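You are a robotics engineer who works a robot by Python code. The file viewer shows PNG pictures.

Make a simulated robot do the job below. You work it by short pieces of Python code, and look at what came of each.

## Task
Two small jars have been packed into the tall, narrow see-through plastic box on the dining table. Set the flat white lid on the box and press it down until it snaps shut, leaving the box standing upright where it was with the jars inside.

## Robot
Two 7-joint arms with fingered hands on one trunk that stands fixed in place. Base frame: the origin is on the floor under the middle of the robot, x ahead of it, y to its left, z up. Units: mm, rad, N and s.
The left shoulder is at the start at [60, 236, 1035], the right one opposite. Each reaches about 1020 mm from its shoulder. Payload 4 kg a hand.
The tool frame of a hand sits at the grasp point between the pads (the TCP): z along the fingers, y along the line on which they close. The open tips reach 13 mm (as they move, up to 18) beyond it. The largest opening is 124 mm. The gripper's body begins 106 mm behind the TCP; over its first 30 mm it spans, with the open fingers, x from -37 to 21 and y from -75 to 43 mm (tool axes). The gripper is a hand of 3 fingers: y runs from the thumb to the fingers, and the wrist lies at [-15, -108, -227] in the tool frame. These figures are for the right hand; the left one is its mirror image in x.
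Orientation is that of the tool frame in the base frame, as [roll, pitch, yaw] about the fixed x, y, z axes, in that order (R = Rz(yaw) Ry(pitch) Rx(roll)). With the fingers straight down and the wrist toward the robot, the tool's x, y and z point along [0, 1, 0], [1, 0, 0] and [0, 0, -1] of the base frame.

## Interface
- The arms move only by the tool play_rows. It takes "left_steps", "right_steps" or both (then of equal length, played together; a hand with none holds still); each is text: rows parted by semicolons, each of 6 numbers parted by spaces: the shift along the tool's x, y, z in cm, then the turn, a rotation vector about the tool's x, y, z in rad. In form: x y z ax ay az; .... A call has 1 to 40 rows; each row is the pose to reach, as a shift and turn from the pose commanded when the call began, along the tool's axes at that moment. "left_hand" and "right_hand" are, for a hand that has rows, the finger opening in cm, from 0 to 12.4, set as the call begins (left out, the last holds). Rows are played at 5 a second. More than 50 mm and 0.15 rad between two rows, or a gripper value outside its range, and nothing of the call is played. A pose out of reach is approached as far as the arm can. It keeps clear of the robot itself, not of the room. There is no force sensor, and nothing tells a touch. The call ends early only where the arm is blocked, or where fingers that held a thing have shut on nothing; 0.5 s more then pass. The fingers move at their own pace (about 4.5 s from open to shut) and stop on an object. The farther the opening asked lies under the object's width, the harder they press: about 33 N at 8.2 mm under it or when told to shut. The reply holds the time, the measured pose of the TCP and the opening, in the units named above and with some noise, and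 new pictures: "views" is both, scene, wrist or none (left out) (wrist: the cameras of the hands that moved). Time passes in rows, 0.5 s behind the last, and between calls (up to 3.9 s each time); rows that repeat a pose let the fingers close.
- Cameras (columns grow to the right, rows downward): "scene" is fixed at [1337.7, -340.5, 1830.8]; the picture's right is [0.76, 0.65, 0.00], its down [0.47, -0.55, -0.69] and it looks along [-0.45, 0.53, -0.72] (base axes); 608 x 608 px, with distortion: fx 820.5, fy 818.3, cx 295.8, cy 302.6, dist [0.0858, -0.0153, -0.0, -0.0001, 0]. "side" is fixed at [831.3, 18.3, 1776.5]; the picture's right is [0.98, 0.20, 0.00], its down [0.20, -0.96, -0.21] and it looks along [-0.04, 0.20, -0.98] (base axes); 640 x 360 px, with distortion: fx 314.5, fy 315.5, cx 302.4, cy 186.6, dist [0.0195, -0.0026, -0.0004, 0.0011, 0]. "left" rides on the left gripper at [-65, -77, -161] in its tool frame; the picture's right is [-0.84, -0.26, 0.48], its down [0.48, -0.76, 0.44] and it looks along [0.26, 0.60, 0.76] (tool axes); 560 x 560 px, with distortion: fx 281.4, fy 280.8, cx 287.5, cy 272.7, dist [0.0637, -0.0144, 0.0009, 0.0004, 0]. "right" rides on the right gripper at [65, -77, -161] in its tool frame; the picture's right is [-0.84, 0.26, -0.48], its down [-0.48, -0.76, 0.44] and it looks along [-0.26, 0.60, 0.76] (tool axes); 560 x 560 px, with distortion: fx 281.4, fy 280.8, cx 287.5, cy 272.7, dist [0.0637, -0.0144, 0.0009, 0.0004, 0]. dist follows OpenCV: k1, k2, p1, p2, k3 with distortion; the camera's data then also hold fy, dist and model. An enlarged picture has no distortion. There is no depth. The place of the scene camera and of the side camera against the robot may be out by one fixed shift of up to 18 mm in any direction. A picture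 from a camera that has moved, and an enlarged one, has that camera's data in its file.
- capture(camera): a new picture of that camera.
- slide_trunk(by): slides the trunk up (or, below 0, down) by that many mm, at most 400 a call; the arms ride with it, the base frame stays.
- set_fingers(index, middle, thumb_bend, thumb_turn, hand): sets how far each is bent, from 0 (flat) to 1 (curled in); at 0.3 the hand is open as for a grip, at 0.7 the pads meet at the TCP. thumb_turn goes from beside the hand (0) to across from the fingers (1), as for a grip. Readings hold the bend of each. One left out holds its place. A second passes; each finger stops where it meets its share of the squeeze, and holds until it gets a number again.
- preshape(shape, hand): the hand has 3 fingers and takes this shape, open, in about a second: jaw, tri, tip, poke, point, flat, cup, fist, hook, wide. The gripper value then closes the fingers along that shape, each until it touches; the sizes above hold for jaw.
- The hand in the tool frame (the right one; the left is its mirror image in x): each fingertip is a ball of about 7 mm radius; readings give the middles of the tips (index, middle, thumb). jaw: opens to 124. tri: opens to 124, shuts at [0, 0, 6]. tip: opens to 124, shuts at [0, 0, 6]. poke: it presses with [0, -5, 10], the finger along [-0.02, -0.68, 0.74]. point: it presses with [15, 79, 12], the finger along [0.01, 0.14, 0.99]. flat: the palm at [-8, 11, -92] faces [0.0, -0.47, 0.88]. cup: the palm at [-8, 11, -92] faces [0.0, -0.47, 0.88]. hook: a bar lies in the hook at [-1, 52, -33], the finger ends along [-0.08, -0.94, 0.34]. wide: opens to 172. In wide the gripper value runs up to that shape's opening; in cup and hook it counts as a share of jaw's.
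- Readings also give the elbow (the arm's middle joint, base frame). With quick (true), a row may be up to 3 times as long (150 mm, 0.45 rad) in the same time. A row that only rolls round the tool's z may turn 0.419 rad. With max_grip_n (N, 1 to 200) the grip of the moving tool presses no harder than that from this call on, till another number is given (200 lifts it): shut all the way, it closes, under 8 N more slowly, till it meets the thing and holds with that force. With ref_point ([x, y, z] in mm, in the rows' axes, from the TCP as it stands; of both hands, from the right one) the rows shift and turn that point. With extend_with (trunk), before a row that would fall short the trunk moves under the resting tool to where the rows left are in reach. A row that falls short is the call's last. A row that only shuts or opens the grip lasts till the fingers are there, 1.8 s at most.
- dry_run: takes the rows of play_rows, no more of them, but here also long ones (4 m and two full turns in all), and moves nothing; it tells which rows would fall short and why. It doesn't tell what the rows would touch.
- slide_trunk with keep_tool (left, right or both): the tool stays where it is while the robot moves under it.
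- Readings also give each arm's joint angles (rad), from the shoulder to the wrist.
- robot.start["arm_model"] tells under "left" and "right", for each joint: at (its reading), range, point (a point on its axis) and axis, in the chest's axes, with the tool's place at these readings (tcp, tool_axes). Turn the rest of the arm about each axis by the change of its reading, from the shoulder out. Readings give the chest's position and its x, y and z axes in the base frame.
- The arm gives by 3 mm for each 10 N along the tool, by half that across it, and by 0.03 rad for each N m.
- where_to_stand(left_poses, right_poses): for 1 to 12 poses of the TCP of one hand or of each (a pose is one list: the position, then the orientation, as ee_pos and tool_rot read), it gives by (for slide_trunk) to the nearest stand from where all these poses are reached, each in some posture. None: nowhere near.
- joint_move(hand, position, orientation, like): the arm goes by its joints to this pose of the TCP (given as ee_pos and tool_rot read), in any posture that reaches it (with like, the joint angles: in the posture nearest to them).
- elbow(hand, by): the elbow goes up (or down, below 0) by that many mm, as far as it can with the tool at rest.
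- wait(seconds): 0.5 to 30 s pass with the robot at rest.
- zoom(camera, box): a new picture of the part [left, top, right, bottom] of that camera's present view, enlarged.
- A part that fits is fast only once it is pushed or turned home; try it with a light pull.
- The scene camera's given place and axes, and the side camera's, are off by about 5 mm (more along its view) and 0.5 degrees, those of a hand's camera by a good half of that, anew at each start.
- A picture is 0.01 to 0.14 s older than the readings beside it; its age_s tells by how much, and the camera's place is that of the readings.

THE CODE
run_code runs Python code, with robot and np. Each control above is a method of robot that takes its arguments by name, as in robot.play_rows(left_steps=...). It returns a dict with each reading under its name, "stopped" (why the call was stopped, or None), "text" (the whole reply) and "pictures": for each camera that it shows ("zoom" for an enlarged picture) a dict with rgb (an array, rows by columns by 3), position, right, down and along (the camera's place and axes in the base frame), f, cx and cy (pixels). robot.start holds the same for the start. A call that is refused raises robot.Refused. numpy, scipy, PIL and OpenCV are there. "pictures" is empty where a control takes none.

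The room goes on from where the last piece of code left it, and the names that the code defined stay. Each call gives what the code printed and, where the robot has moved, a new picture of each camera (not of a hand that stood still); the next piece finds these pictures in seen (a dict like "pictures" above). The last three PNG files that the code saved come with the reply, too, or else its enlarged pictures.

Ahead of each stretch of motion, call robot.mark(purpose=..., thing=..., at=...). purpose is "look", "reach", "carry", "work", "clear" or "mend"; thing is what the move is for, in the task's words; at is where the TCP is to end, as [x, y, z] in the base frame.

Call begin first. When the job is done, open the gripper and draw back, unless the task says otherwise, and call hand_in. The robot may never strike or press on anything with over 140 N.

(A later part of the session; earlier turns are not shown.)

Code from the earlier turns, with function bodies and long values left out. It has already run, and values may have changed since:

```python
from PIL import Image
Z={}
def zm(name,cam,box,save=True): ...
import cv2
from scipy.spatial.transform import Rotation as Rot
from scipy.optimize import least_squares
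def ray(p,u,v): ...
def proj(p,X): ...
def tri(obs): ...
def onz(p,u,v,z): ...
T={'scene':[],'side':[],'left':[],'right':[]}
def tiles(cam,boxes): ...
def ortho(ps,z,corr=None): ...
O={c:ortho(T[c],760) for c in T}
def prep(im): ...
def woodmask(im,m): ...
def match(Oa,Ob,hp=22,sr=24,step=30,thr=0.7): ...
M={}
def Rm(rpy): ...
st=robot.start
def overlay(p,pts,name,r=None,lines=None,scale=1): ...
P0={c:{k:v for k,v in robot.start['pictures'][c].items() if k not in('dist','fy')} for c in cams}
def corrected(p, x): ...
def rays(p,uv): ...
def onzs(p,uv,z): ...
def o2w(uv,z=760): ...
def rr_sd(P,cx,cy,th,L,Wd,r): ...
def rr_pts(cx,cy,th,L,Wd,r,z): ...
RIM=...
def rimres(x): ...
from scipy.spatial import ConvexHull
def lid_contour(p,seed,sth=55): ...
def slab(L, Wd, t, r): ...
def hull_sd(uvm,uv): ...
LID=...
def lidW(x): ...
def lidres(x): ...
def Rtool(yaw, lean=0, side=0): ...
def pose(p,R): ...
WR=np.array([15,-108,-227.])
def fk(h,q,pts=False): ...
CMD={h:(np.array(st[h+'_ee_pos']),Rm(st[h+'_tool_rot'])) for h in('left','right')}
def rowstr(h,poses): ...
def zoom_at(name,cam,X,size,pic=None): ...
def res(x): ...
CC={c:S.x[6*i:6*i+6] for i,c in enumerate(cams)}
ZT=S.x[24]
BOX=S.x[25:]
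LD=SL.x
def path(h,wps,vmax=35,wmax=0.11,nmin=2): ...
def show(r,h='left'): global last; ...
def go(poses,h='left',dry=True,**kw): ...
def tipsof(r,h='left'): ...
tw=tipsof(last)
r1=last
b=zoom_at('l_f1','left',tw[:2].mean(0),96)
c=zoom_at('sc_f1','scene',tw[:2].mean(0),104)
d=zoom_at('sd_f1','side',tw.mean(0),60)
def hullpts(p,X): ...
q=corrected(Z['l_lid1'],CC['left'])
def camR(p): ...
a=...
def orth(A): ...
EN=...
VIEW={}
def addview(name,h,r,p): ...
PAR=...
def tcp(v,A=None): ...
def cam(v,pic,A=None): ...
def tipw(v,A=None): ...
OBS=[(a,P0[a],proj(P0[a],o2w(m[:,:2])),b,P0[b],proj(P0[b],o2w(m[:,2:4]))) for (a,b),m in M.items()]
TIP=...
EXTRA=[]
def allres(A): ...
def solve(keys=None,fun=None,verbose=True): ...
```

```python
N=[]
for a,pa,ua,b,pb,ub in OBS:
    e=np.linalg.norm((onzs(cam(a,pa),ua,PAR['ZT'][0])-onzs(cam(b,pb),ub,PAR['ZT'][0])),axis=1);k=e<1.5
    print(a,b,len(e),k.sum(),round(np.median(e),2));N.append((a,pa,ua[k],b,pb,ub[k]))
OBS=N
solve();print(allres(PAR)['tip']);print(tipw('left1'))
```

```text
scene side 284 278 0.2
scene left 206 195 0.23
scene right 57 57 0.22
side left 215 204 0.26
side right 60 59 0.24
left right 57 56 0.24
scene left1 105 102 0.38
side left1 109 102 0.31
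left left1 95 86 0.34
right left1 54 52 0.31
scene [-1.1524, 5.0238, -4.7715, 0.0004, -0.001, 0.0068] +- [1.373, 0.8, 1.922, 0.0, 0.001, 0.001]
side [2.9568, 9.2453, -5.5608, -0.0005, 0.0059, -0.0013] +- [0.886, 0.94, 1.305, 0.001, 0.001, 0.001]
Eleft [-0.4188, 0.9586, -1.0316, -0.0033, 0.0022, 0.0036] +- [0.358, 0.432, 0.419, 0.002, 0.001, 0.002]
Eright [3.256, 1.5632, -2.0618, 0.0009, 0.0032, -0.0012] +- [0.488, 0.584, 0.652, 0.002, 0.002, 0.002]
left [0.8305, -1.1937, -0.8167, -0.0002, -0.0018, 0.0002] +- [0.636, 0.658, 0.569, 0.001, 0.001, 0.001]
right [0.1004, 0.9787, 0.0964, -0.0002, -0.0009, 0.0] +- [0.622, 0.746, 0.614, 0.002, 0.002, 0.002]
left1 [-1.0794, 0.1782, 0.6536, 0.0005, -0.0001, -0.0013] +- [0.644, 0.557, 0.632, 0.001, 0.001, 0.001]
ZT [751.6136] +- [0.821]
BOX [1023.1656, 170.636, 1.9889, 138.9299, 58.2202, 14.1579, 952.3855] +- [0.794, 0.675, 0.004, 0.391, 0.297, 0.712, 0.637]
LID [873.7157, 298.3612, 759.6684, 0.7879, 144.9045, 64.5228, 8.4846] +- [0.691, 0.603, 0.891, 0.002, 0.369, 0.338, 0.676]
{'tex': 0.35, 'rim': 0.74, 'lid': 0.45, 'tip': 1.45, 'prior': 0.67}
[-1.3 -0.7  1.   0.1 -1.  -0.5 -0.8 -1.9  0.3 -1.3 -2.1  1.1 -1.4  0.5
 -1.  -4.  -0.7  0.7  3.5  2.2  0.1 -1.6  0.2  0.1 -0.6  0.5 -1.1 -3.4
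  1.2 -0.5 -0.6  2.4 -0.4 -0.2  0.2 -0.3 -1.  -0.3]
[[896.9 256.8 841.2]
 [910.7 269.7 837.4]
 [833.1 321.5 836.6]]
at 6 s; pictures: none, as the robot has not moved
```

```python
from scipy.optimize import brentq
SH=np.array([60.8,235.0])
def gframe(tips):
    i,m,t=np.array(tips,float);v=(m-i)/np.linalg.norm(m-i);u=(i+m)/2-t;off=u@v;u=u-off*v;s=np.linalg.norm(u);u/=s
    return np.array([u,v,np.cross(u,v)]).T,t+u*s/2,s,off
def Rz(a): return Rot.from_euler('z',a).as_matrix()
def Rlid_box(th): return Rz(PAR['BOX'][2]-np.pi/2)@Rot.from_euler('y',-th,degrees=True).as_matrix()
for tips in [[(-7.4,71.5,4.4),(8.7,69.7,5.0),(-8.3,-7.3,10.8)],[(-8.2,78.5,2.8),(9.2,76.5,5.4),(-9,0,8)],[(-9,84,1.2),(9.8,82,5.3),(-10,6,4)],[(-9.5,90,-1),(10.2,88,4.6),(-11,12,-2)]]:
    G,c,s,off=gframe(tips);w=G.T@(WR-c);print('s',round(s,1),'off',round(off,1),'wrist in lid frame',w)
    for d in [0,10,20,30,40]:
        ww=w+[0,d,0];pk=(Rz(PAR['LID'][3]-np.pi/2)@ww)[:2]+PAR['LID'][:2]
        f=lambda th:np.linalg.norm((Rlid_box(th)@(ww+[29,0,7])-Rlid_box(0)@[29,0,0])[:2]+PAR['BOX'][:2]-SH)-765
        print('  d',d,'pick reach',round(np.linalg.norm(pk-SH),1),'tilt',round(brentq(f,-5,50),1))
for dx in [5,10,13,16,19,22]:
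    p=np.array([845+dx,323,770.]);R=Rtool(-52,-4.5);print(dx,round(np.linalg.norm(p+R@WR-[*SH,1034]),1),robot.dry_run(left_steps=rowstr('left',[(p,R)]))['text'][:120])
```

```text
s 78.6 off 0.0 wrist in lid frame [-118.    25.5  245.8]
  d 0 pick reach 765.2 tilt 25.0
  d 10 pick reach 773.6 tilt 23.1
  d 20 pick reach 782.1 tilt 21.3
  d 30 pick reach 790.6 tilt 19.6
  d 40 pick reach 799.2 tilt 18.0
s 78.2 off 0.0 wrist in lid frame [-131.5    1.3  242.7]
  d 0 pick reach 737.5 tilt 26.9
  d 10 pick reach 745.9 tilt 24.6
  d 20 pick reach 754.4 tilt 22.6
  d 30 pick reach 762.9 tilt 20.6
  d 40 pick reach 771.4 tilt 18.8
s 77.7 off 2.0 wrist in lid frame [-145.9  -12.9  235.3]
  d 0 pick reach 717.8 tilt 27.3
  d 10 pick reach 726.2 tilt 24.7
  d 20 pick reach 734.7 tilt 22.3
  d 30 pick reach 743.3 tilt 20.2
  d 40 pick reach 751.8 tilt 18.1
s 77.8 off 4.4 wrist in lid frame [-163.5  -24.7  222.7]
  d 0 pick reach 698.5 tilt 27.0
  d 10 pick reach 707.0 tilt 24.0
  d 20 pick reach 715.6 tilt 21.3
  d 30 pick reach 724.1 tilt 18.9
  d 40 pick reach 732.8 tilt 16.6
5 765.0 every row is in reach
left fingertips at the last pose, as now bent (base frame): [[895.0, 253.0, 764.0], [909.0, 263.0,
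10 769.8 every row is in reach
left fingertips at the last pose, as now bent (base frame): [[900.0, 253.0, 764.0], [914.0, 263.0,
13 772.8 every row is in reach
left fingertips at the last pose, as now bent (base frame): [[903.0, 253.0, 764.0], [917.0, 263.0,
16 775.7 every row is in reach
left fingertips at the last pose, as now bent (base frame): [[906.0, 253.0, 764.0], [920.0, 263.0,
19 778.6 left hand would fall short: row 1 (row 1: the arm is stretched; short by 9.0 mm and 0.017 rad; no clear posture reaches 
22 781.5 left hand would fall short: row 1 (row 1: the arm is stretched; short by 15.0 mm and 0.017 rad; no clear posture reaches
at 6 s; pictures: scene, side
```

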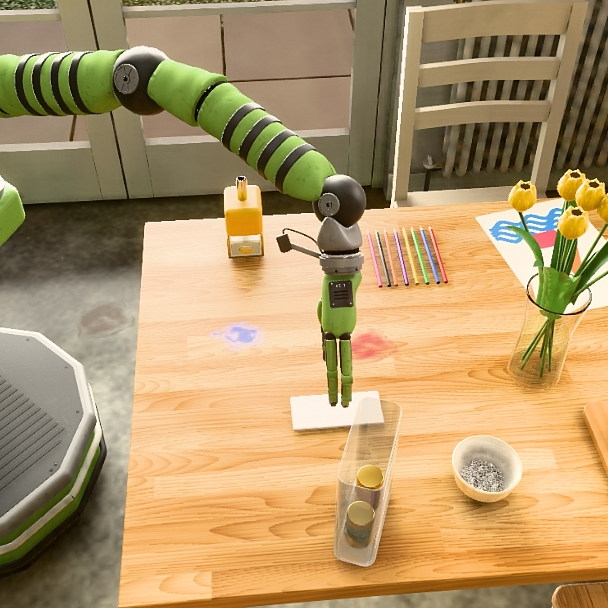

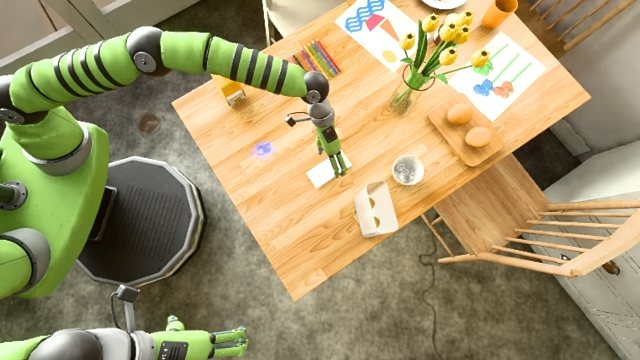

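```python
tipsG=[(-7.4,71.5,4.4),(8.7,69.9,5.0),(-8.3,-7.3,10.8)]
G,c,s,off=gframe(tipsG);ZT=PAR['ZT'][0]
RL=Rz(PAR['LID'][3]-np.pi/2);Rg=RL@G.T
pg=np.r_[PAR['LID'][:2],ZT+7.3]+RL@[-4,0,0]-Rg@c
print(pg,np.degrees(Rot.from_matrix(Rg).as_euler('xyz')),pg+np.array(last['left_fingertips'])@Rg.T)
robot.mark(purpose='reach',thing='flat white lid',at=pg.round().tolist())
r=go(path('left',[(pg+[0,0,35],Rg),(pg+[0,0,4],Rg)],vmax=14,wmax=0.04))
r2=r;tw=tipsof(r)
T['left2']=[robot.zoom(camera='left',box=b)['pictures']['zoom'] for b in [[280,0,560,280],[280,240,560,520],[100,330,330,560]]]
addview('left2','left',r,T['left2'][0]);PAR['left2']=np.zeros(6)
a=zoom_at('l_th2','left',tw[2],96);b=zoom_at('l_f2','left',tw[:2].mean(0),96)
c_=zoom_at('sc_f2','scene',tw[:2].mean(0),104);d=zoom_at('sd_f2','side',tw.mean(0),60)
tw=tipw('left2')
Image.fromarray(np.hstack([overlay(cam('left2',a),tw,None,7),overlay(cam('left2',b),tw,None,7)])).save('o1.png')
Image.fromarray(np.hstack([overlay(cam('scene',c_),tw,None,7),np.pad(overlay(cam('side',d),tw,None,7),((0,250),(0,0),(0,0)))])).save('o2.png')
```

```text
[854.3 327.7 769.3] [-175.3   -1.7   39.3] [[900.  258.1 760.9]
 [915.1 269.7 757.6]
 [843.  329.  758.9]]
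t 8.0 stopped None | tcp [856.1 327.2 775.3] err [ 1.8 -0.5  2. ] rot err(deg) [0.04, -0.11, -0.02]
 bend [0.23, 0.23, 0.84, 0.98] w 65.1 tips [[-9.0, 83.2, 1.4], [9.9, 84.1, 5.2], [-8.7, 3.0, 8.5]]
 tipsW [[901.8, 257.6, 766.9], [916.9, 269.2, 763.7], [851.0, 320.1, 766.3]] reach 763.2 q [0.279, 1.264, 0.244, 0.555, -0.077, 0.988, -1.175] elbow [439.0, 357.9, 1080.5] chest [2.6, -0.2, 1033.2]
at 8 s; pictures: scene, left, side, o1.png, o2.png
```

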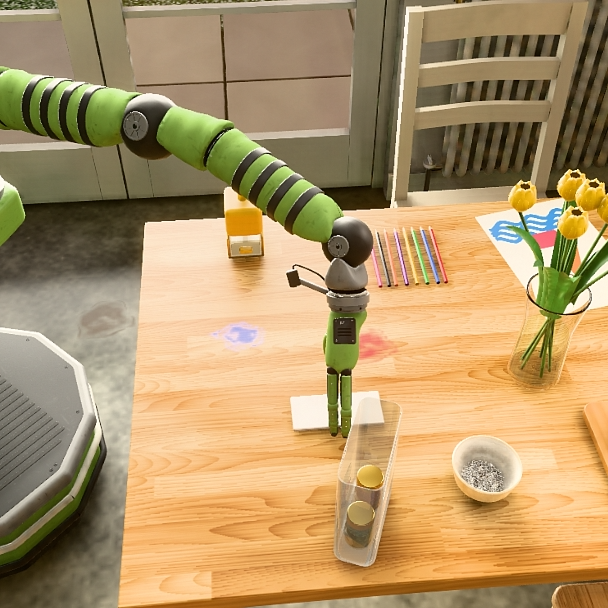

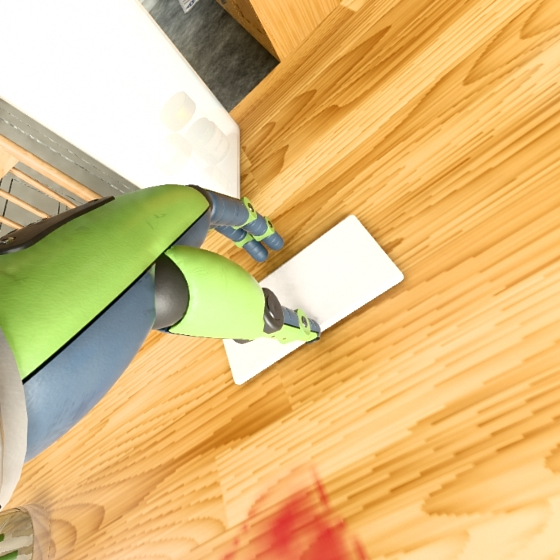

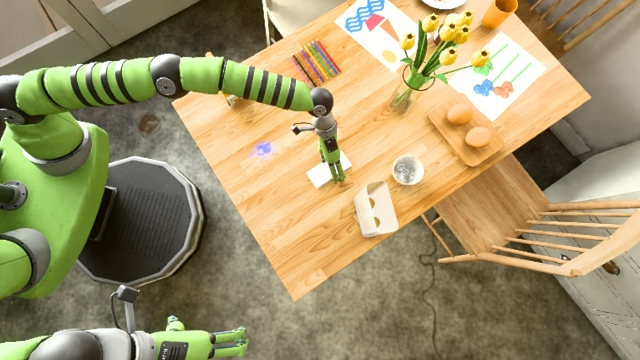

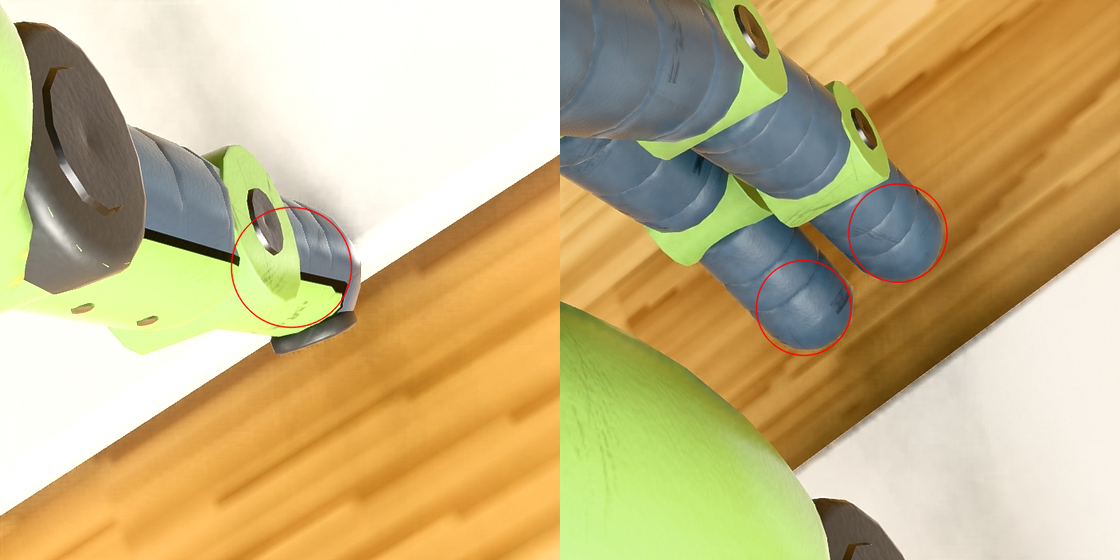

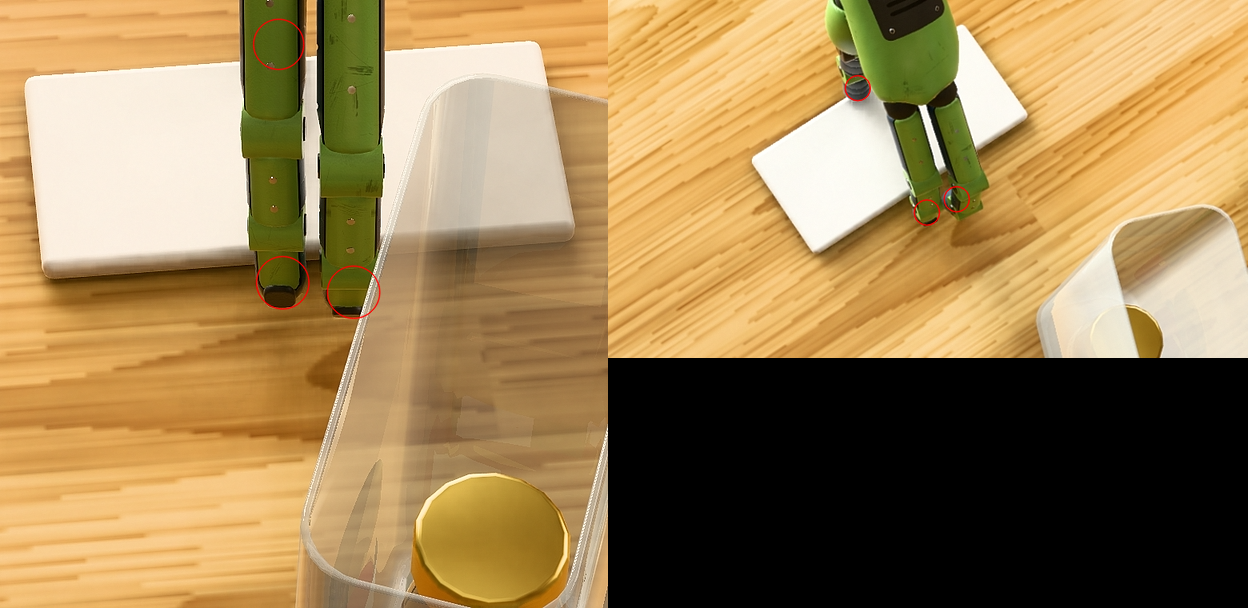

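```python
def ortho2(ps,v,z):
    return ortho(ps,z,corr=lambda p:cam(v,p))
def addtex(v,refs=('scene','side','left1')):
    z=PAR['ZT'][0];Ov=ortho2(T[v],v,z);P0[v]=T[v][0]
    for a in refs:
        m=match(ortho2(T[a],a,z),Ov,sr=8,step=26)
        if len(m)==0: continue
        e=m[:,2:4]-m[:,:2];Hh,k=cv2.findHomography(m[:,:2],m[:,2:4],cv2.RANSAC,1.0);m=m[k[:,0]>0];print(a,v,len(m),np.median(e,0))
        OBS.append((a,P0[a],proj(cam(a,P0[a]),o2w(m[:,:2],z)),v,P0[v],proj(cam(v,P0[v]),o2w(m[:,2:4],z))))
addtex('left2')
TIP+=[('left2','l_th2','left2',2,(300,275)),('left2','l_f2','left2',0,(334,233)),('left2','l_f2','left2',1,(246,301)),('scene','sc_f2','left2',0,(280,282)),('scene','sc_f2','left2',1,(348,289))]
solve();print(tipw('left2'))
r=robot.set_fingers(thumb_bend=0.70,hand='left');show(r)
```

```text
scene left2 68 [ 0.1 -1. ]
side left2 71 [ 0.2 -1.1]
left1 left2 72 [ 0.1 -1. ]
scene [-1.0059, 5.3226, -5.1215, 0.0004, -0.0008, 0.0068] +- [1.287, 0.718, 1.687, 0.0, 0.001, 0.001]
side [3.2662, 9.4076, -5.5845, -0.0004, 0.0059, -0.0012] +- [0.845, 0.882, 1.23, 0.001, 0.001, 0.001]
Eleft [-0.6795, 0.9188, -1.0964, -0.0035, 0.0029, 0.0036] +- [0.317, 0.366, 0.367, 0.001, 0.001, 0.001]
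Eright [3.2445, 1.5612, -1.969, 0.0008, 0.0032, -0.0012] +- [0.487, 0.581, 0.643, 0.002, 0.002, 0.002]
left [1.0438, -1.0944, -1.0516, 0.0003, -0.0022, 0.0003] +- [0.558, 0.569, 0.537, 0.001, 0.001, 0.001]
right [0.2497, 0.9783, 0.0247, -0.0002, -0.0008, 0.0] +- [0.615, 0.701, 0.61, 0.002, 0.002, 0.002]
left1 [-0.8479, 0.2689, 0.2682, 0.0005, -0.0009, -0.0012] +- [0.478, 0.436, 0.462, 0.001, 0.001, 0.001]
ZT [751.2295] +- [0.597]
BOX [1023.546, 170.6962, 1.9887, 138.9874, 58.2414, 14.161, 952.0909] +- [0.604, 0.562, 0.004, 0.371, 0.293, 0.712, 0.503]
LID [874.0501, 298.5019, 759.2847, 0.7879, 144.9681, 64.553, 8.4789] +- [0.525, 0.478, 0.696, 0.002, 0.345, 0.333, 0.676]
left2 [-0.4188, -0.1325, 0.5796, -0.0005, 0.0013, -0.0006] +- [0.48, 0.442, 0.503, 0.001, 0.001, 0.001]
{'tex': 0.35, 'rim': 0.74, 'lid': 0.45, 'tip': 1.47, 'prior': 0.67}
[[901.1 257.2 766.9]
 [916.2 268.8 763.6]
 [850.3 319.7 766.4]]
t 9.3 stopped None | tcp [856.2 327.2 775.1] err [ 1.9 -0.5  1.8] rot err(deg) [0.11, -0.2, -0.07]
 bend [0.23, 0.23, 0.32, 0.98] w 98.0 tips [[-9.0, 83.2, 1.4], [9.9, 84.1, 5.2], [-5.2, -29.8, 11.2]]
 tipsW [[901.8, 257.5, 766.7], [916.9, 269.1, 763.5], [833.0, 347.8, 766.2]] reach 762.9 q [0.279, 1.264, 0.244, 0.553, -0.077, 0.988, -1.175] elbow [439.0, 357.9, 1080.5] chest [2.7, -0.2, 1033.1]
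at 9 s; pictures: scene, left, side
```

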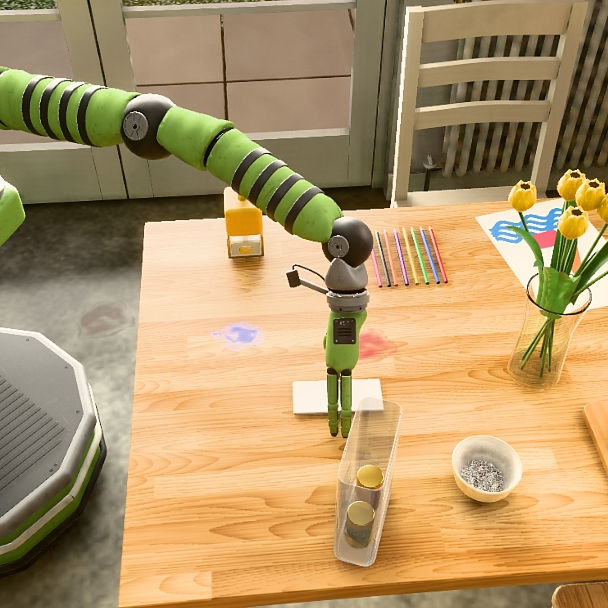

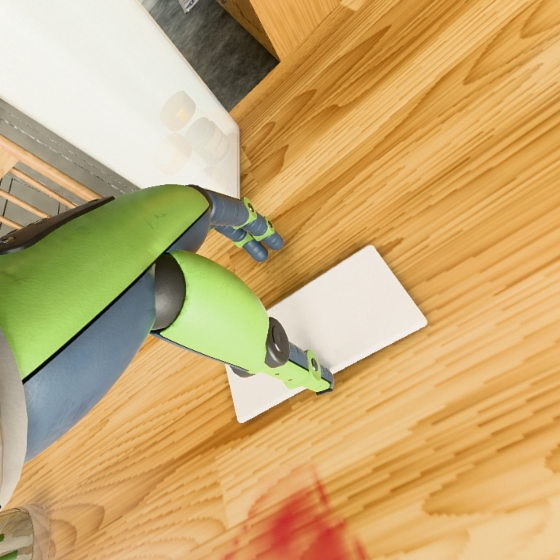

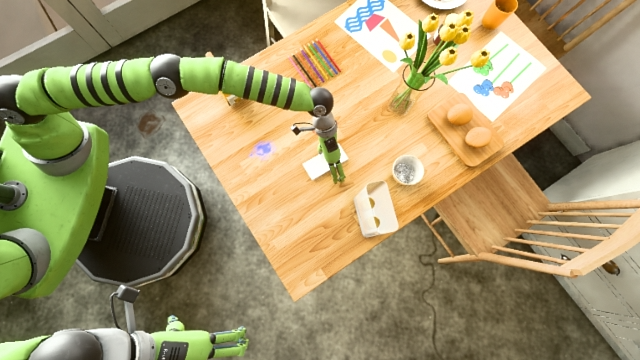

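```python
r3=last
T['left3']=[robot.zoom(camera='left',box=b)['pictures']['zoom'] for b in [[280,0,560,280],[280,240,560,520],[100,330,330,560]]]
addview('left3','left',r3,T['left3'][0]);PAR['left3']=np.zeros(6);addtex('left3',('scene','left1'));solve(['left3'])
zm('l_lid3','left',[210,215,440,445],False);zm('sc_lid3','scene',[280,345,400,465],False);zm('sd_lid3','side',[290,140,360,188],False)
L3=PAR['LID'].copy();L3[:2]+=Rz(L3[3]-np.pi/2)[:2,:2]@[-30,4]
def lidov(v,n,X):
    q=cam(v,Z[n]);return overlay(q,None,None,lines=[hullpts(q,X)])
def hcat(ims,name):
    h=max(i.shape[0] for i in ims);Image.fromarray(np.hstack([np.pad(i,((0,h-i.shape[0]),(0,0),(0,0))) for i in ims])).save(name+'.png')
def edgepts(v,n,X,rad=12,step=14):
    # points where white (inside) turns to wood (outside), searched across the predicted outline
    from scipy.ndimage import map_coordinates,gaussian_filter
    q=cam(v,Z[n]);uv=proj(q,hullpts(q,X));im=q['rgb'].astype(float)
    Sat=gaussian_filter(im[...,0]-im[...,2],0.6);Red=im[...,0];out=[];cen=uv.mean(0);t=np.arange(-rad,rad+.01,0.25)
    for a,b in zip(uv,np.roll(uv,-1,0)):
        Ln=np.linalg.norm(b-a)
        if Ln<30: continue
        d=(b-a)/Ln;nn=np.array([d[1],-d[0]]);nn*=np.sign(nn@(a-cen))
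        for s in np.arange(8,Ln-8,step):
            P=a+d*s+t[:,None]*nn;sv=map_coordinates(Sat,P[:,::-1].T,order=1);rv=map_coordinates(Red,P[:,::-1].T,order=1)
            if rv[:6].min()<170 or sv[:6].max()>50 or sv[-10:].min()<70: continue
            g=np.gradient(sv);k=np.argmax(g)
            if g[k]>2.5: out.append(P[k])
    return np.array(out)
def fitlid(L,views,free=(0,1,3),rads=(22,9)):
    L=L.copy();free=list(free)
    for rad in rads:
        E={(n,v):edgepts(v,n,lidW(L),rad) for v,n in views}
        def f(x):
            l=L.copy();l[free]=x;X=lidW(l);o=[]
            for (n,v),uv in E.items():
                if len(uv): q=cam(v,Z[n]);o.append(hull_sd(proj(q,X),uv)*((X.mean(0)-q['position'])@q['along'])/q['f'])
            return np.concatenate(o)
        S=least_squares(f,L[free],loss='cauchy',f_scale=0.7);L[free]=S.x
    print([len(e) for e in E.values()],np.round(L,3).tolist(),'med res',round(np.median(abs(S.fun)),2));return L
L3=fitlid(L3,[('left3','l_lid3'),('side','sd_lid3')]);fitlid(L3,[('left3','l_lid3')]);fitlid(L3,[('side','sd_lid3')])
hcat([lidov('left3','l_lid3',lidW(L3)),lidov('scene','sc_lid3',lidW(L3))],'o1');print(tipw('left3'),tcp('left3')[0]-CMD['left'][0])
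```

```text
scene left3 62 [ 0.1 -0.9]
left1 left3 61 [ 0.1 -0.9]
left3 [-0.5049, -0.1309, 0.748, -0.0002, 0.0019, 0.0002] +- [0.132, 0.14, 0.129, 0.001, 0.001, 0.001]
{'tex': 0.34, 'rim': 0.74, 'lid': 0.45, 'tip': 1.47, 'prior': 0.67}
l_lid3 (560, 560, 3) 695.4 190.2 142.7
sc_lid3 (608, 608, 3) 4160.6 80.1 -215.2
sd_lid3 (358, 640, 3) 2355.0 151.0 347.7
[74, 30] [857.355, 321.832, 759.285, 0.742, 144.968, 64.553, 8.479] med res 0.27
[74] [857.238, 321.889, 759.285, 0.741, 144.968, 64.553, 8.479] med res 0.22
[31] [857.76, 321.491, 759.285, 0.739, 144.968, 64.553, 8.479] med res 0.09
[[901.1 257.2 766.8]
 [916.2 268.8 763.5]
 [832.1 347.3 766.4]] [ 1.  -0.9  1.9]
at 9 s; pictures: o1.png
```

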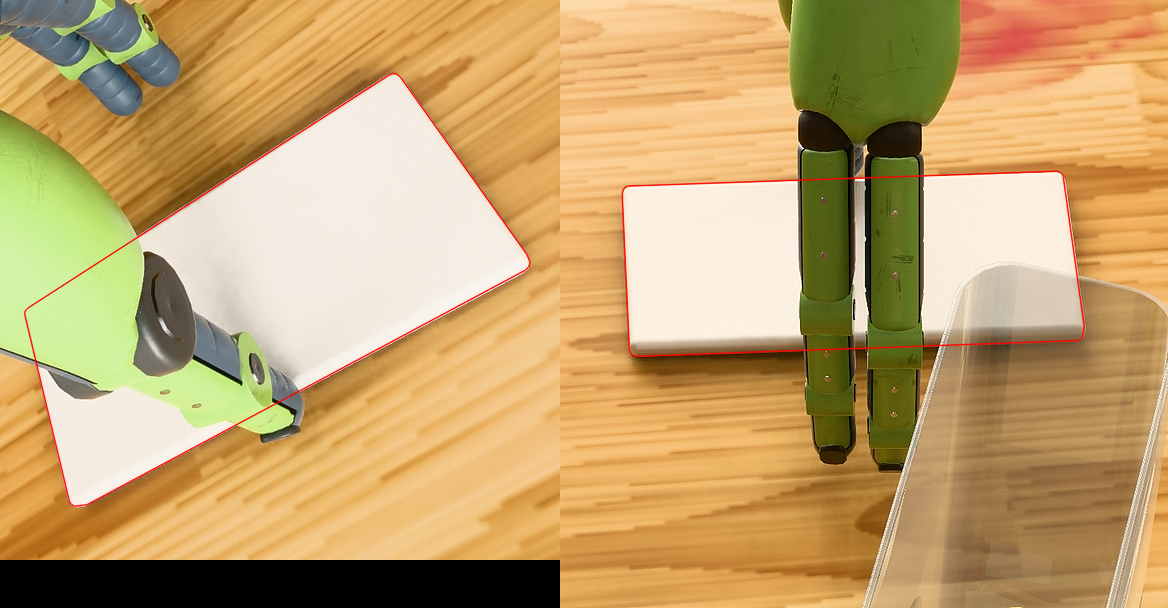

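```python
tipsG=[(-7.4,71.5,4.4),(8.7,69.9,5.0),(-8.0,-8.0,11.2)]
G,c,s,off=gframe(tipsG);ZT=PAR['ZT'][0]
OFF=np.array([1.0,-0.9,1.8])
RL=Rz(L3[3]-np.pi/2);Rg=RL@G.T
pg=np.r_[L3[:2],ZT+8.2]+RL@[0,4,0]-Rg@c
print(pg,pg+np.array(last['left_fingertips'])@Rg.T,np.linalg.norm(pg+Rg@WR-[*SH,1034]))
robot.mark(purpose='reach',thing='flat white lid',at=pg.round().tolist())
r=go(path('left',[(pg-OFF+RL@[6,0,5],Rg),(pg-OFF,Rg)],vmax=14,wmax=0.04))
def look(v,r,refs=('scene','left1'),boxes=[[280,0,560,280],[280,240,560,520],[100,330,330,560]]):
    T[v]=[robot.zoom(camera='left',box=b)['pictures']['zoom'] for b in boxes]
    addview(v,'left',r,T[v][0]);PAR[v]=np.zeros(6);addtex(v,refs);solve([v],verbose=False)
    print('true-CMD',tcp(v)[0]-CMD['left'][0],np.round(np.degrees(Rot.from_matrix(tcp(v)[1]@CMD['left'][1].T).as_rotvec()),2).tolist());return tipw(v)
tw=look('left4',r);zm('l_lid4','left',[205,195,435,425],False)
L4=fitlid(L3,[('left4','l_lid4')]);print('tips in lid frame',(tw-np.r_[L4[:2],ZT])@Rz(L4[3]-np.pi/2))
c_=zoom_at('sc_f4','scene',tw[:2].mean(0),104)
hcat([overlay(cam('left4',Z['l_lid4']),tw,None,7),c_['rgb']],'o1')
```

```text
[845.  351.3 770.1] [[887.4 279.6 761.4]
 [903.  290.5 758.1]
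 [822.7 372.9 761.4]] 763.1878520154255
t 10.8 stopped None | tcp [843.6 353.2 769.2] err [-0.4  1.   0.9] rot err(deg) [-0.07, -0.29, 0.11]
 bend [0.23, 0.23, 0.39, 0.98] w 99.7 tips [[-9.0, 83.2, 1.4], [9.9, 84.1, 5.2], [-4.3, -32.0, 11.0]]
 tipsW [[886.2, 281.6, 760.7], [901.8, 292.6, 757.5], [820.7, 377.0, 760.7]] reach 761.0 q [0.325, 1.25, 0.264, 0.571, -0.072, 1.016, -1.253] elbow [431.3, 374.0, 1079.4] chest [2.6, -0.1, 1033.1]
scene left4 56 [-0.  -0.8]
left1 left4 53 [-0.  -0.8]
true-CMD [-0.3  0.2  1.8] [-0.12, -0.2, 0.1]
l_lid4 (560, 560, 3) 693.5 202.3 190.9
[58] [857.419, 321.699, 759.285, 0.739, 144.968, 64.553, 8.479] med res 0.14
tips in lid frame [[ 49.7  -6.2  10.5]
 [ 52.1  12.7   7.2]
 [-64.9   9.7  10.4]]
at 11 s; pictures: scene, left, side, o1.png
```

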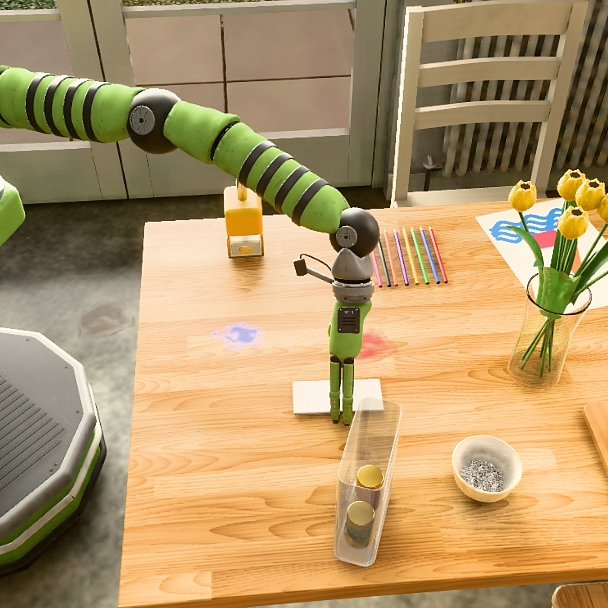

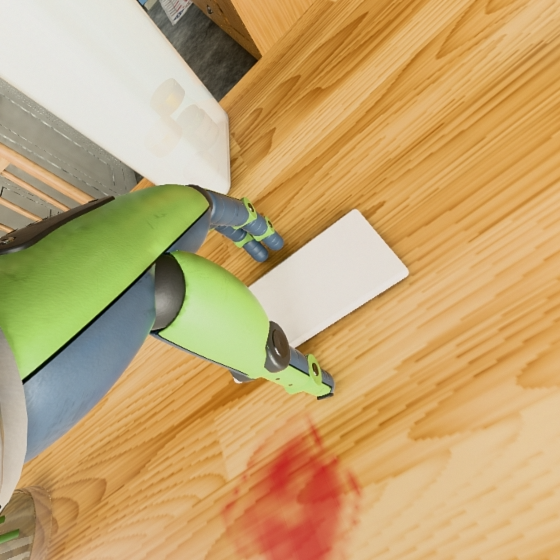

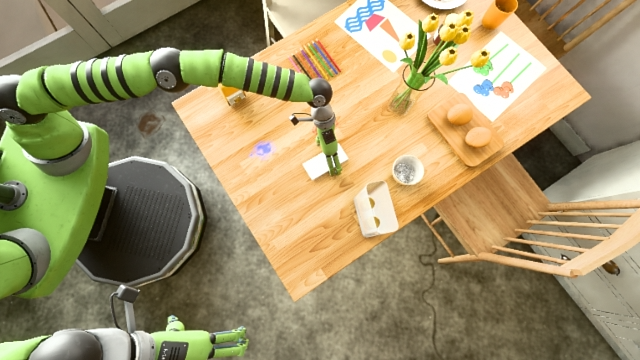

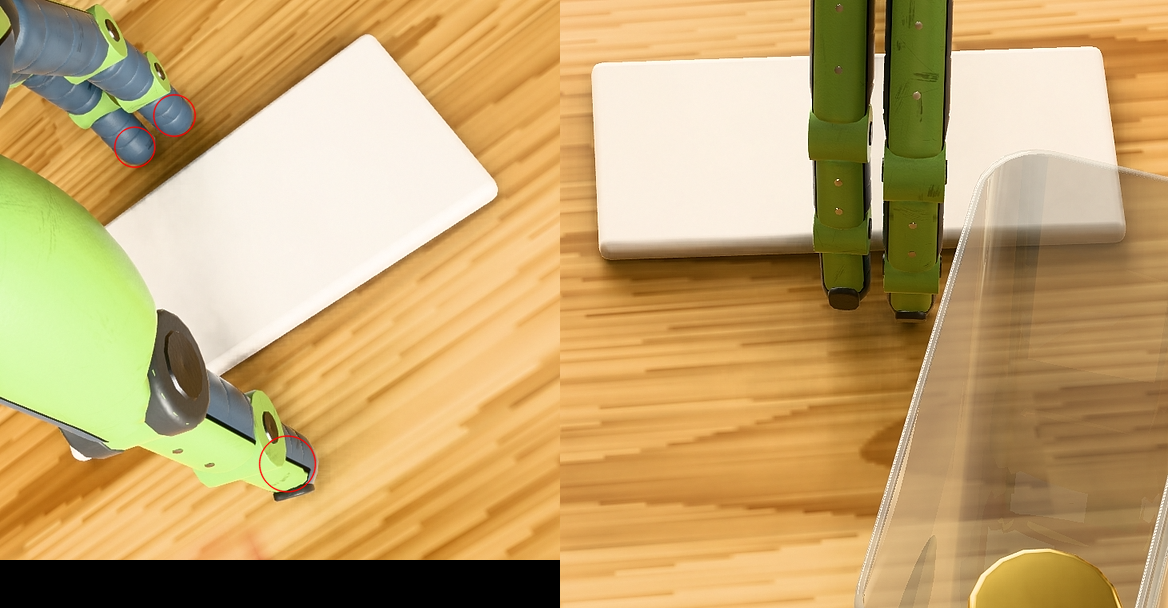

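```python
r=robot.set_fingers(index=0.275,middle=0.28,thumb_bend=0.78,hand='left');show(r)
tw=look('left5',r);zm('l_lid5','left',[205,195,435,425],False)
L5=fitlid(L4,[('left5','l_lid5')]);print('tips in lid frame',(tw-np.r_[L5[:2],ZT])@Rz(L5[3]-np.pi/2))
a=zoom_at('l_th5','left',tw[2],96);b=zoom_at('l_f5','left',tw[:2].mean(0),96)
hcat([overlay(cam('left5',a),tw,None,7),overlay(cam('left5',b),tw,None,7)],'o1')
```

```text
t 11.9 stopped None | tcp [843.5 353.1 769. ] err [-0.5  0.9  0.7] rot err(deg) [-0.07, -0.29, 0.11]
 bend [0.27, 0.28, 0.34, 0.98] w 86.7 tips [[-7.0, 74.8, 4.3], [9.1, 73.7, 5.3], [-5.3, -25.8, 10.8]]
 tipsW [[882.6, 289.7, 758.4], [894.8, 300.3, 758.0], [823.6, 371.4, 760.2]] reach 760.8 q [0.325, 1.25, 0.264, 0.571, -0.072, 1.016, -1.253] elbow [431.3, 374.0, 1079.4] chest [2.7, -0.1, 1033.1]
scene left5 56 [-0.1 -0.9]
left1 left5 53 [-0.  -0.9]
true-CMD [-0.3  0.1  1.6] [-0.12, -0.19, 0.11]
l_lid5 (560, 560, 3) 693.5 202.3 190.9
[52] [857.319, 321.787, 759.285, 0.741, 144.968, 64.553, 8.479] med res 0.15
tips in lid frame [[ 41.5  -3.5   8.1]
 [ 41.9  12.6   7.7]
 [-58.7   8.1   9.9]]
at 12 s; pictures: scene, left, side, o1.png
```

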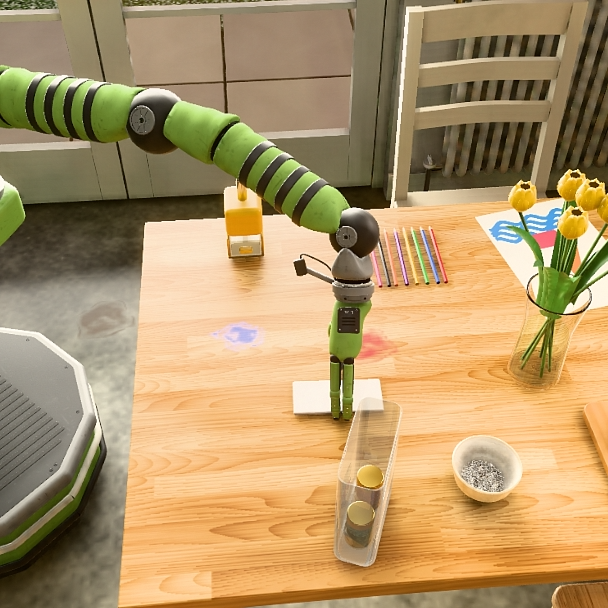

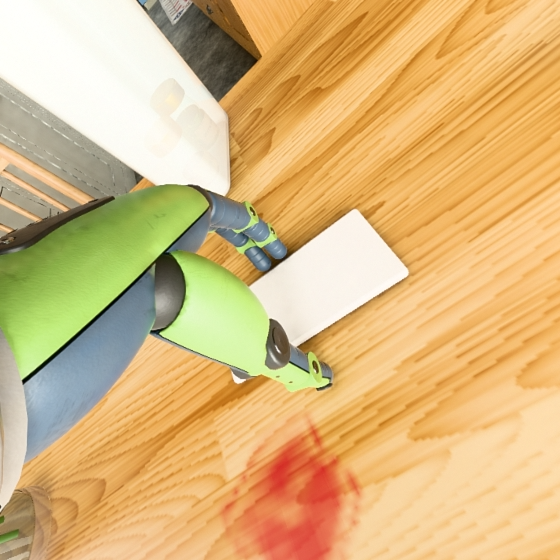

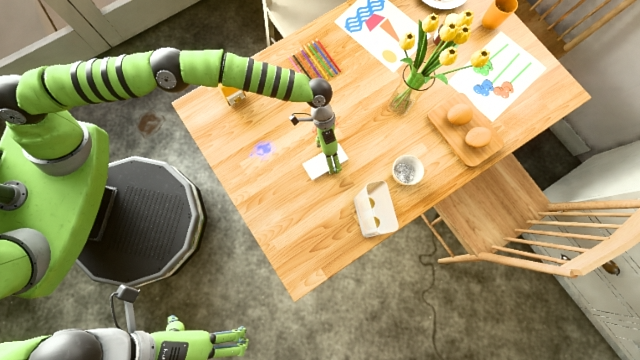

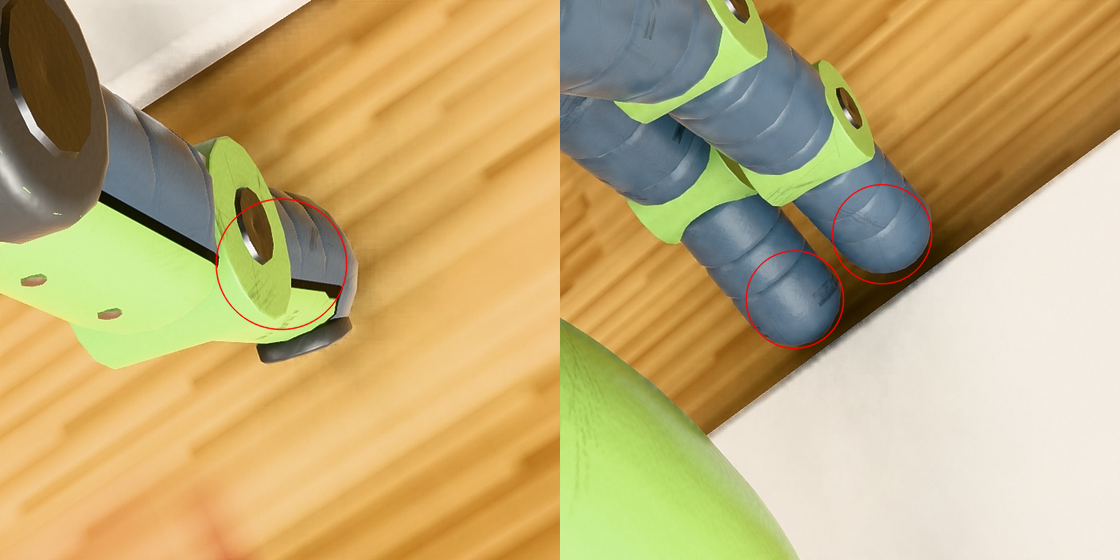

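```python
a=zoom_at('l_th5b','left',tw[2],96);d=zoom_at('sd_f5','side',tw[2],60)
hcat([overlay(cam('left5',a),tw,None,7),a['rgb']],'o1')
im=overlay(cam('side',d),tw,None,7,scale=3);u,v=(proj(cam('side',d),tw[2])[0]*3).astype(int)
Image.fromarray(im[v-300:v+300,u-300:u+300]).save('o2.png')
p=Z['sd_lh1'];Image.fromarray(np.hstack([p['rgb'][180:300,140:260],p['rgb'][225:345,430:550],Z['sd_lh']['rgb'][130:250,50:170]])).resize((1800,600),Image.BICUBIC).save('o3.png')
```

```text
at 12 s; pictures: o1.png, o2.png, o3.png
```

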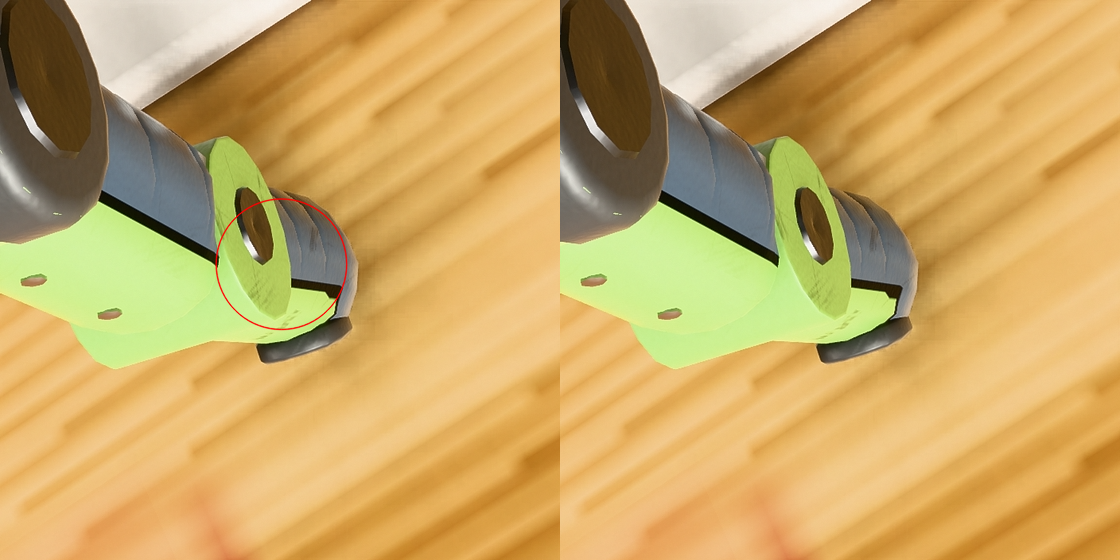

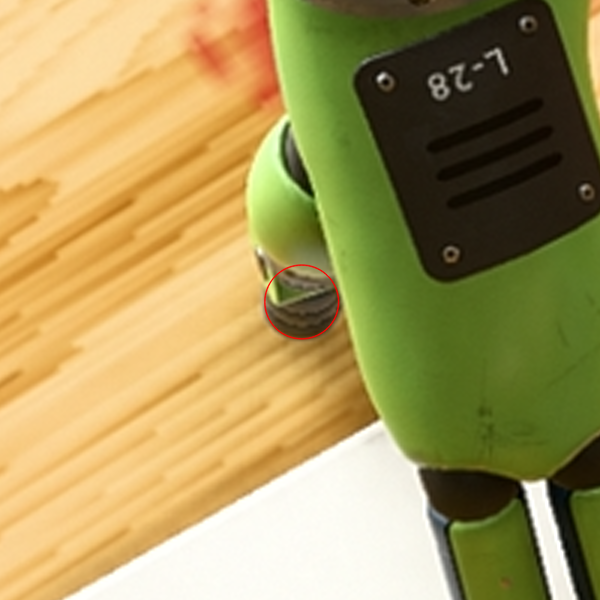

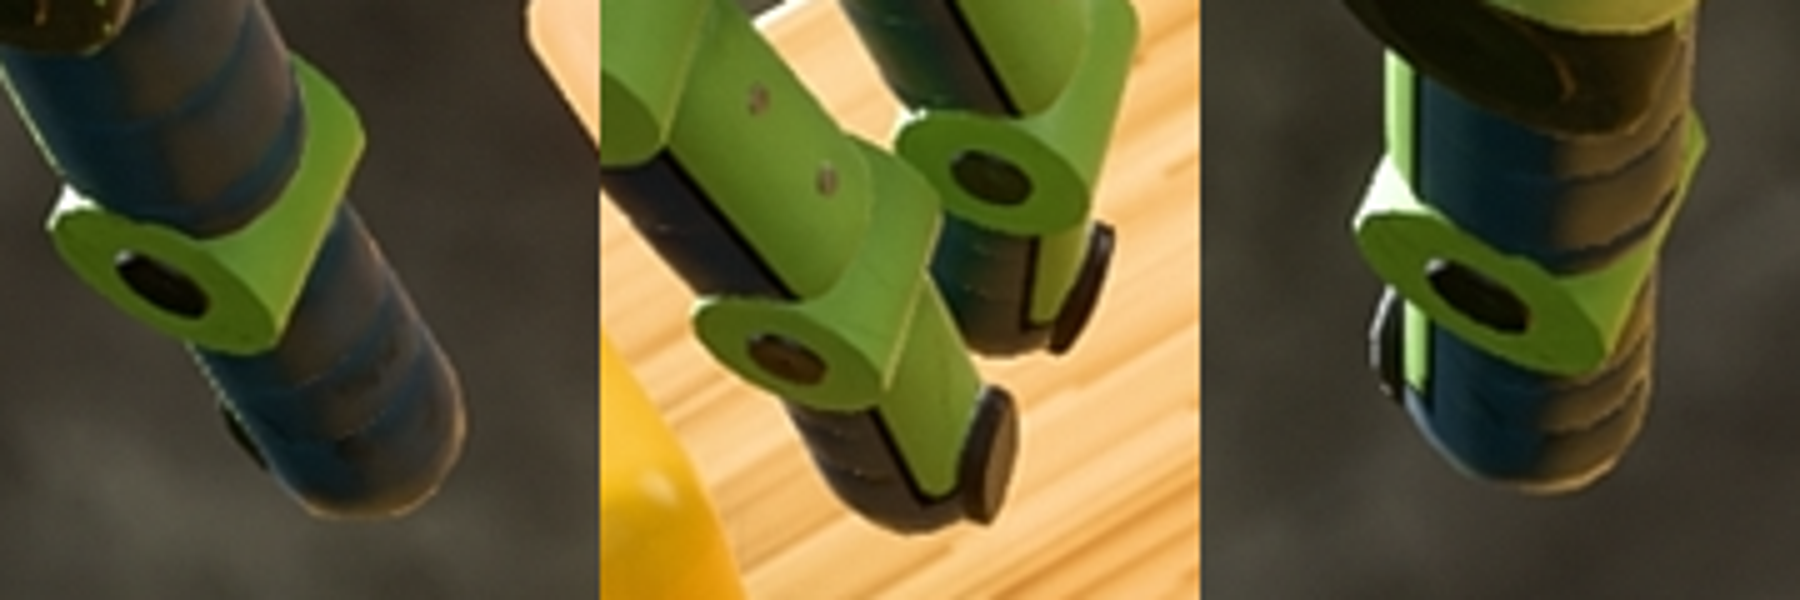

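```python
RL=Rz(L5[3]-np.pi/2);cw=np.r_[L5[:2],ZT+8]+RL@[0,5,0]
def about(pt,dR,dp=(0,0,0),base=None):
    p,R=base or CMD['left'];return (np.array(pt)+dR@(p-pt)+dp,dR@R)
dR=Rot.from_rotvec(RL@np.radians([1.0,2.0,0])).as_matrix()
tgt=about(cw,dR,RL@[0,2,0.4])
print((tgt[0]+np.array(tipsG)@tgt[1].T)-(CMD['left'][0]+np.array(tipsG)@CMD['left'][1].T))
r=go(path('left',[tgt]))
tw=look('left6',r);zm('l_lid6','left',[205,195,435,425],False)
L6=fitlid(L5,[('left6','l_lid6')]);print('tips in lid frame',(tw-np.r_[L6[:2],ZT])@Rz(L6[3]-np.pi/2))
```

```text
[[ 1.5  1.4 -1.1]
 [ 1.5  1.4 -0.8]
 [ 1.5  1.4  1.8]]
t 13.1 stopped None | tcp [847.  354.  772.1] err [1.4 0.9 2.2] rot err(deg) [-0.26, -0.08, -0.05]
 bend [0.27, 0.28, 0.34, 0.98] w 80.8 tips [[-7.0, 74.8, 4.3], [9.7, 73.9, 4.5], [-6.4, -19.7, 11.8]]
 tipsW [[885.8, 290.9, 758.8], [898.6, 301.6, 759.4], [829.7, 367.2, 762.4]] reach 765.8 q [0.3, 1.269, 0.239, 0.525, -0.093, 1.044, -1.236] elbow [435.9, 365.0, 1075.0] chest [2.6, -0.3, 1033.1]
scene left6 52 [0.9 0. ]
left1 left6 52 [ 0.9 -0. ]
true-CMD [-0.1 -0.3  1.5] [-0.24, -0.09, -0.01]
l_lid6 (560, 560, 3) 693.5 202.3 190.9
[55] [857.363, 321.662, 759.285, 0.741, 144.968, 64.553, 8.479] med res 0.15
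tips in lid frame [[ 41.7  -1.6   6.8]
 [ 42.5  15.1   7.4]
 [-52.5   8.5  10.5]]
at 13 s; pictures: scene, left, side, 151_zoom.png, 152_zoom.png, 153_zoom.png
```

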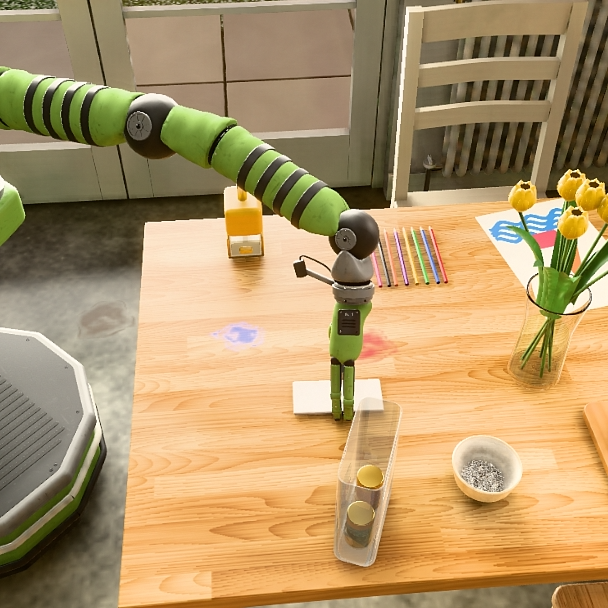

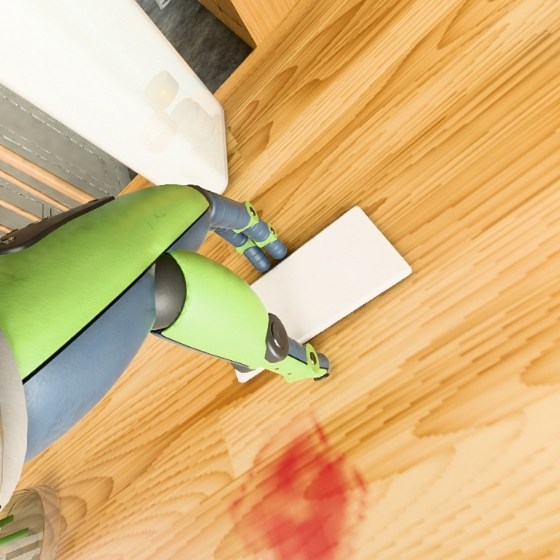

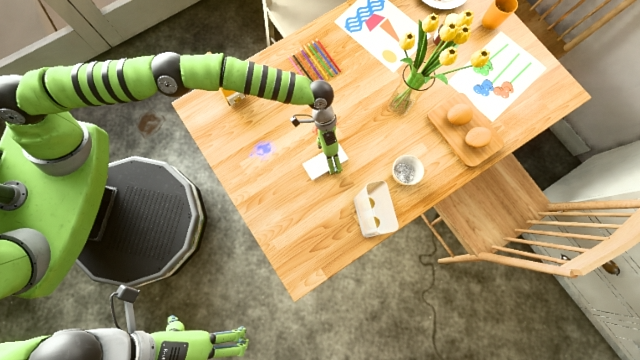

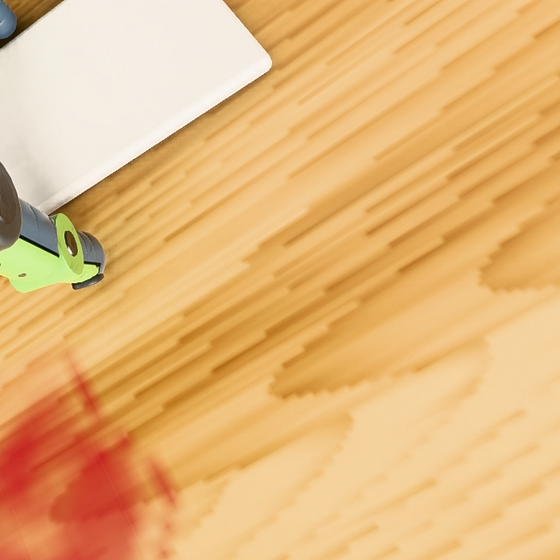

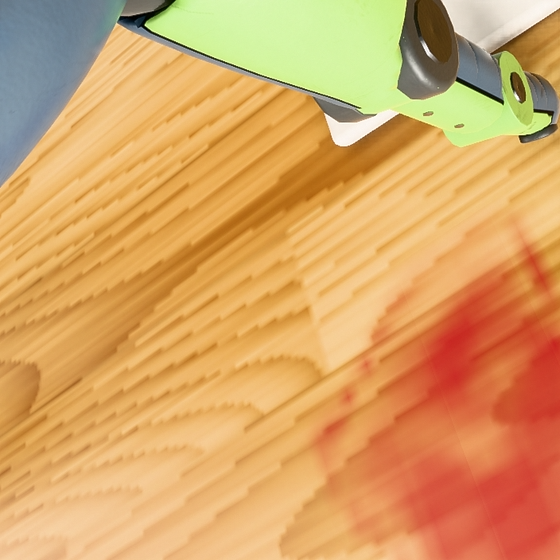

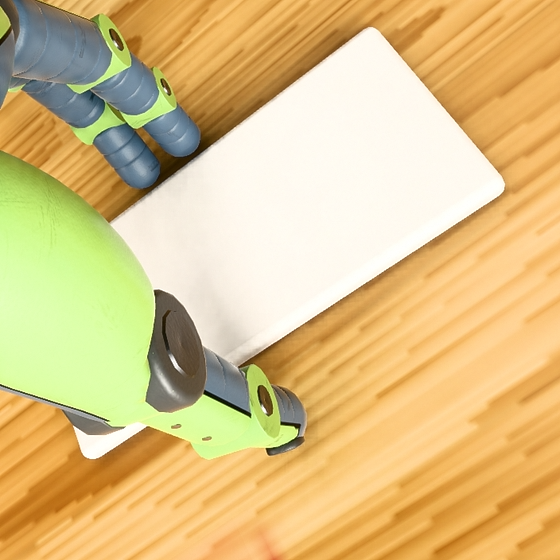

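```python
r=robot.set_fingers(thumb_bend=0.95,hand='left');show(r)
tw=look('left7',r);zm('l_lid7','left',[205,195,435,425],False)
L7=fitlid(L6,[('left7','l_lid7')]);print('tips in lid frame',(tw-np.r_[L7[:2],ZT])@Rz(L7[3]-np.pi/2))
d=zoom_at('sd_f7','side',tw.mean(0),60)
hcat([Z['l_lid7']['rgb'],d['rgb']],'o1')
```

```text
t 14.6 stopped None | tcp [846.8 354.4 772.4] err [1.2 1.3 2.5] rot err(deg) [-0.0, -0.04, 0.19]
 bend [0.25, 0.27, 0.81, 0.97] w 60.6 tips [[-7.9, 79.0, 2.6], [8.6, 77.3, 4.2], [-8.7, 3.1, 8.8]]
 tipsW [[887.7, 287.4, 759.9], [899.8, 298.8, 759.2], [841.4, 347.8, 762.9]] reach 765.4 q [0.3, 1.269, 0.237, 0.524, -0.093, 1.045, -1.234] elbow [435.9, 365.0, 1075.0] chest [2.5, -0.2, 1033.2]
scene left7 55 [ 1.3 -0.1]
left1 left7 55 [ 1.3 -0.1]
true-CMD [-0.3  0.3  1.8] [-0.1, -0.03, 0.05]
l_lid7 (560, 560, 3) 693.5 202.3 190.9
[62] [860.775, 315.464, 759.285, 0.772, 144.968, 64.553, 8.479] med res 0.14
tips in lid frame [[ 38.4  -2.3   8.1]
 [ 38.7  14.4   7.4]
 [-37.2   6.9  11.1]]
at 15 s; pictures: scene, left, side, o1.png
```

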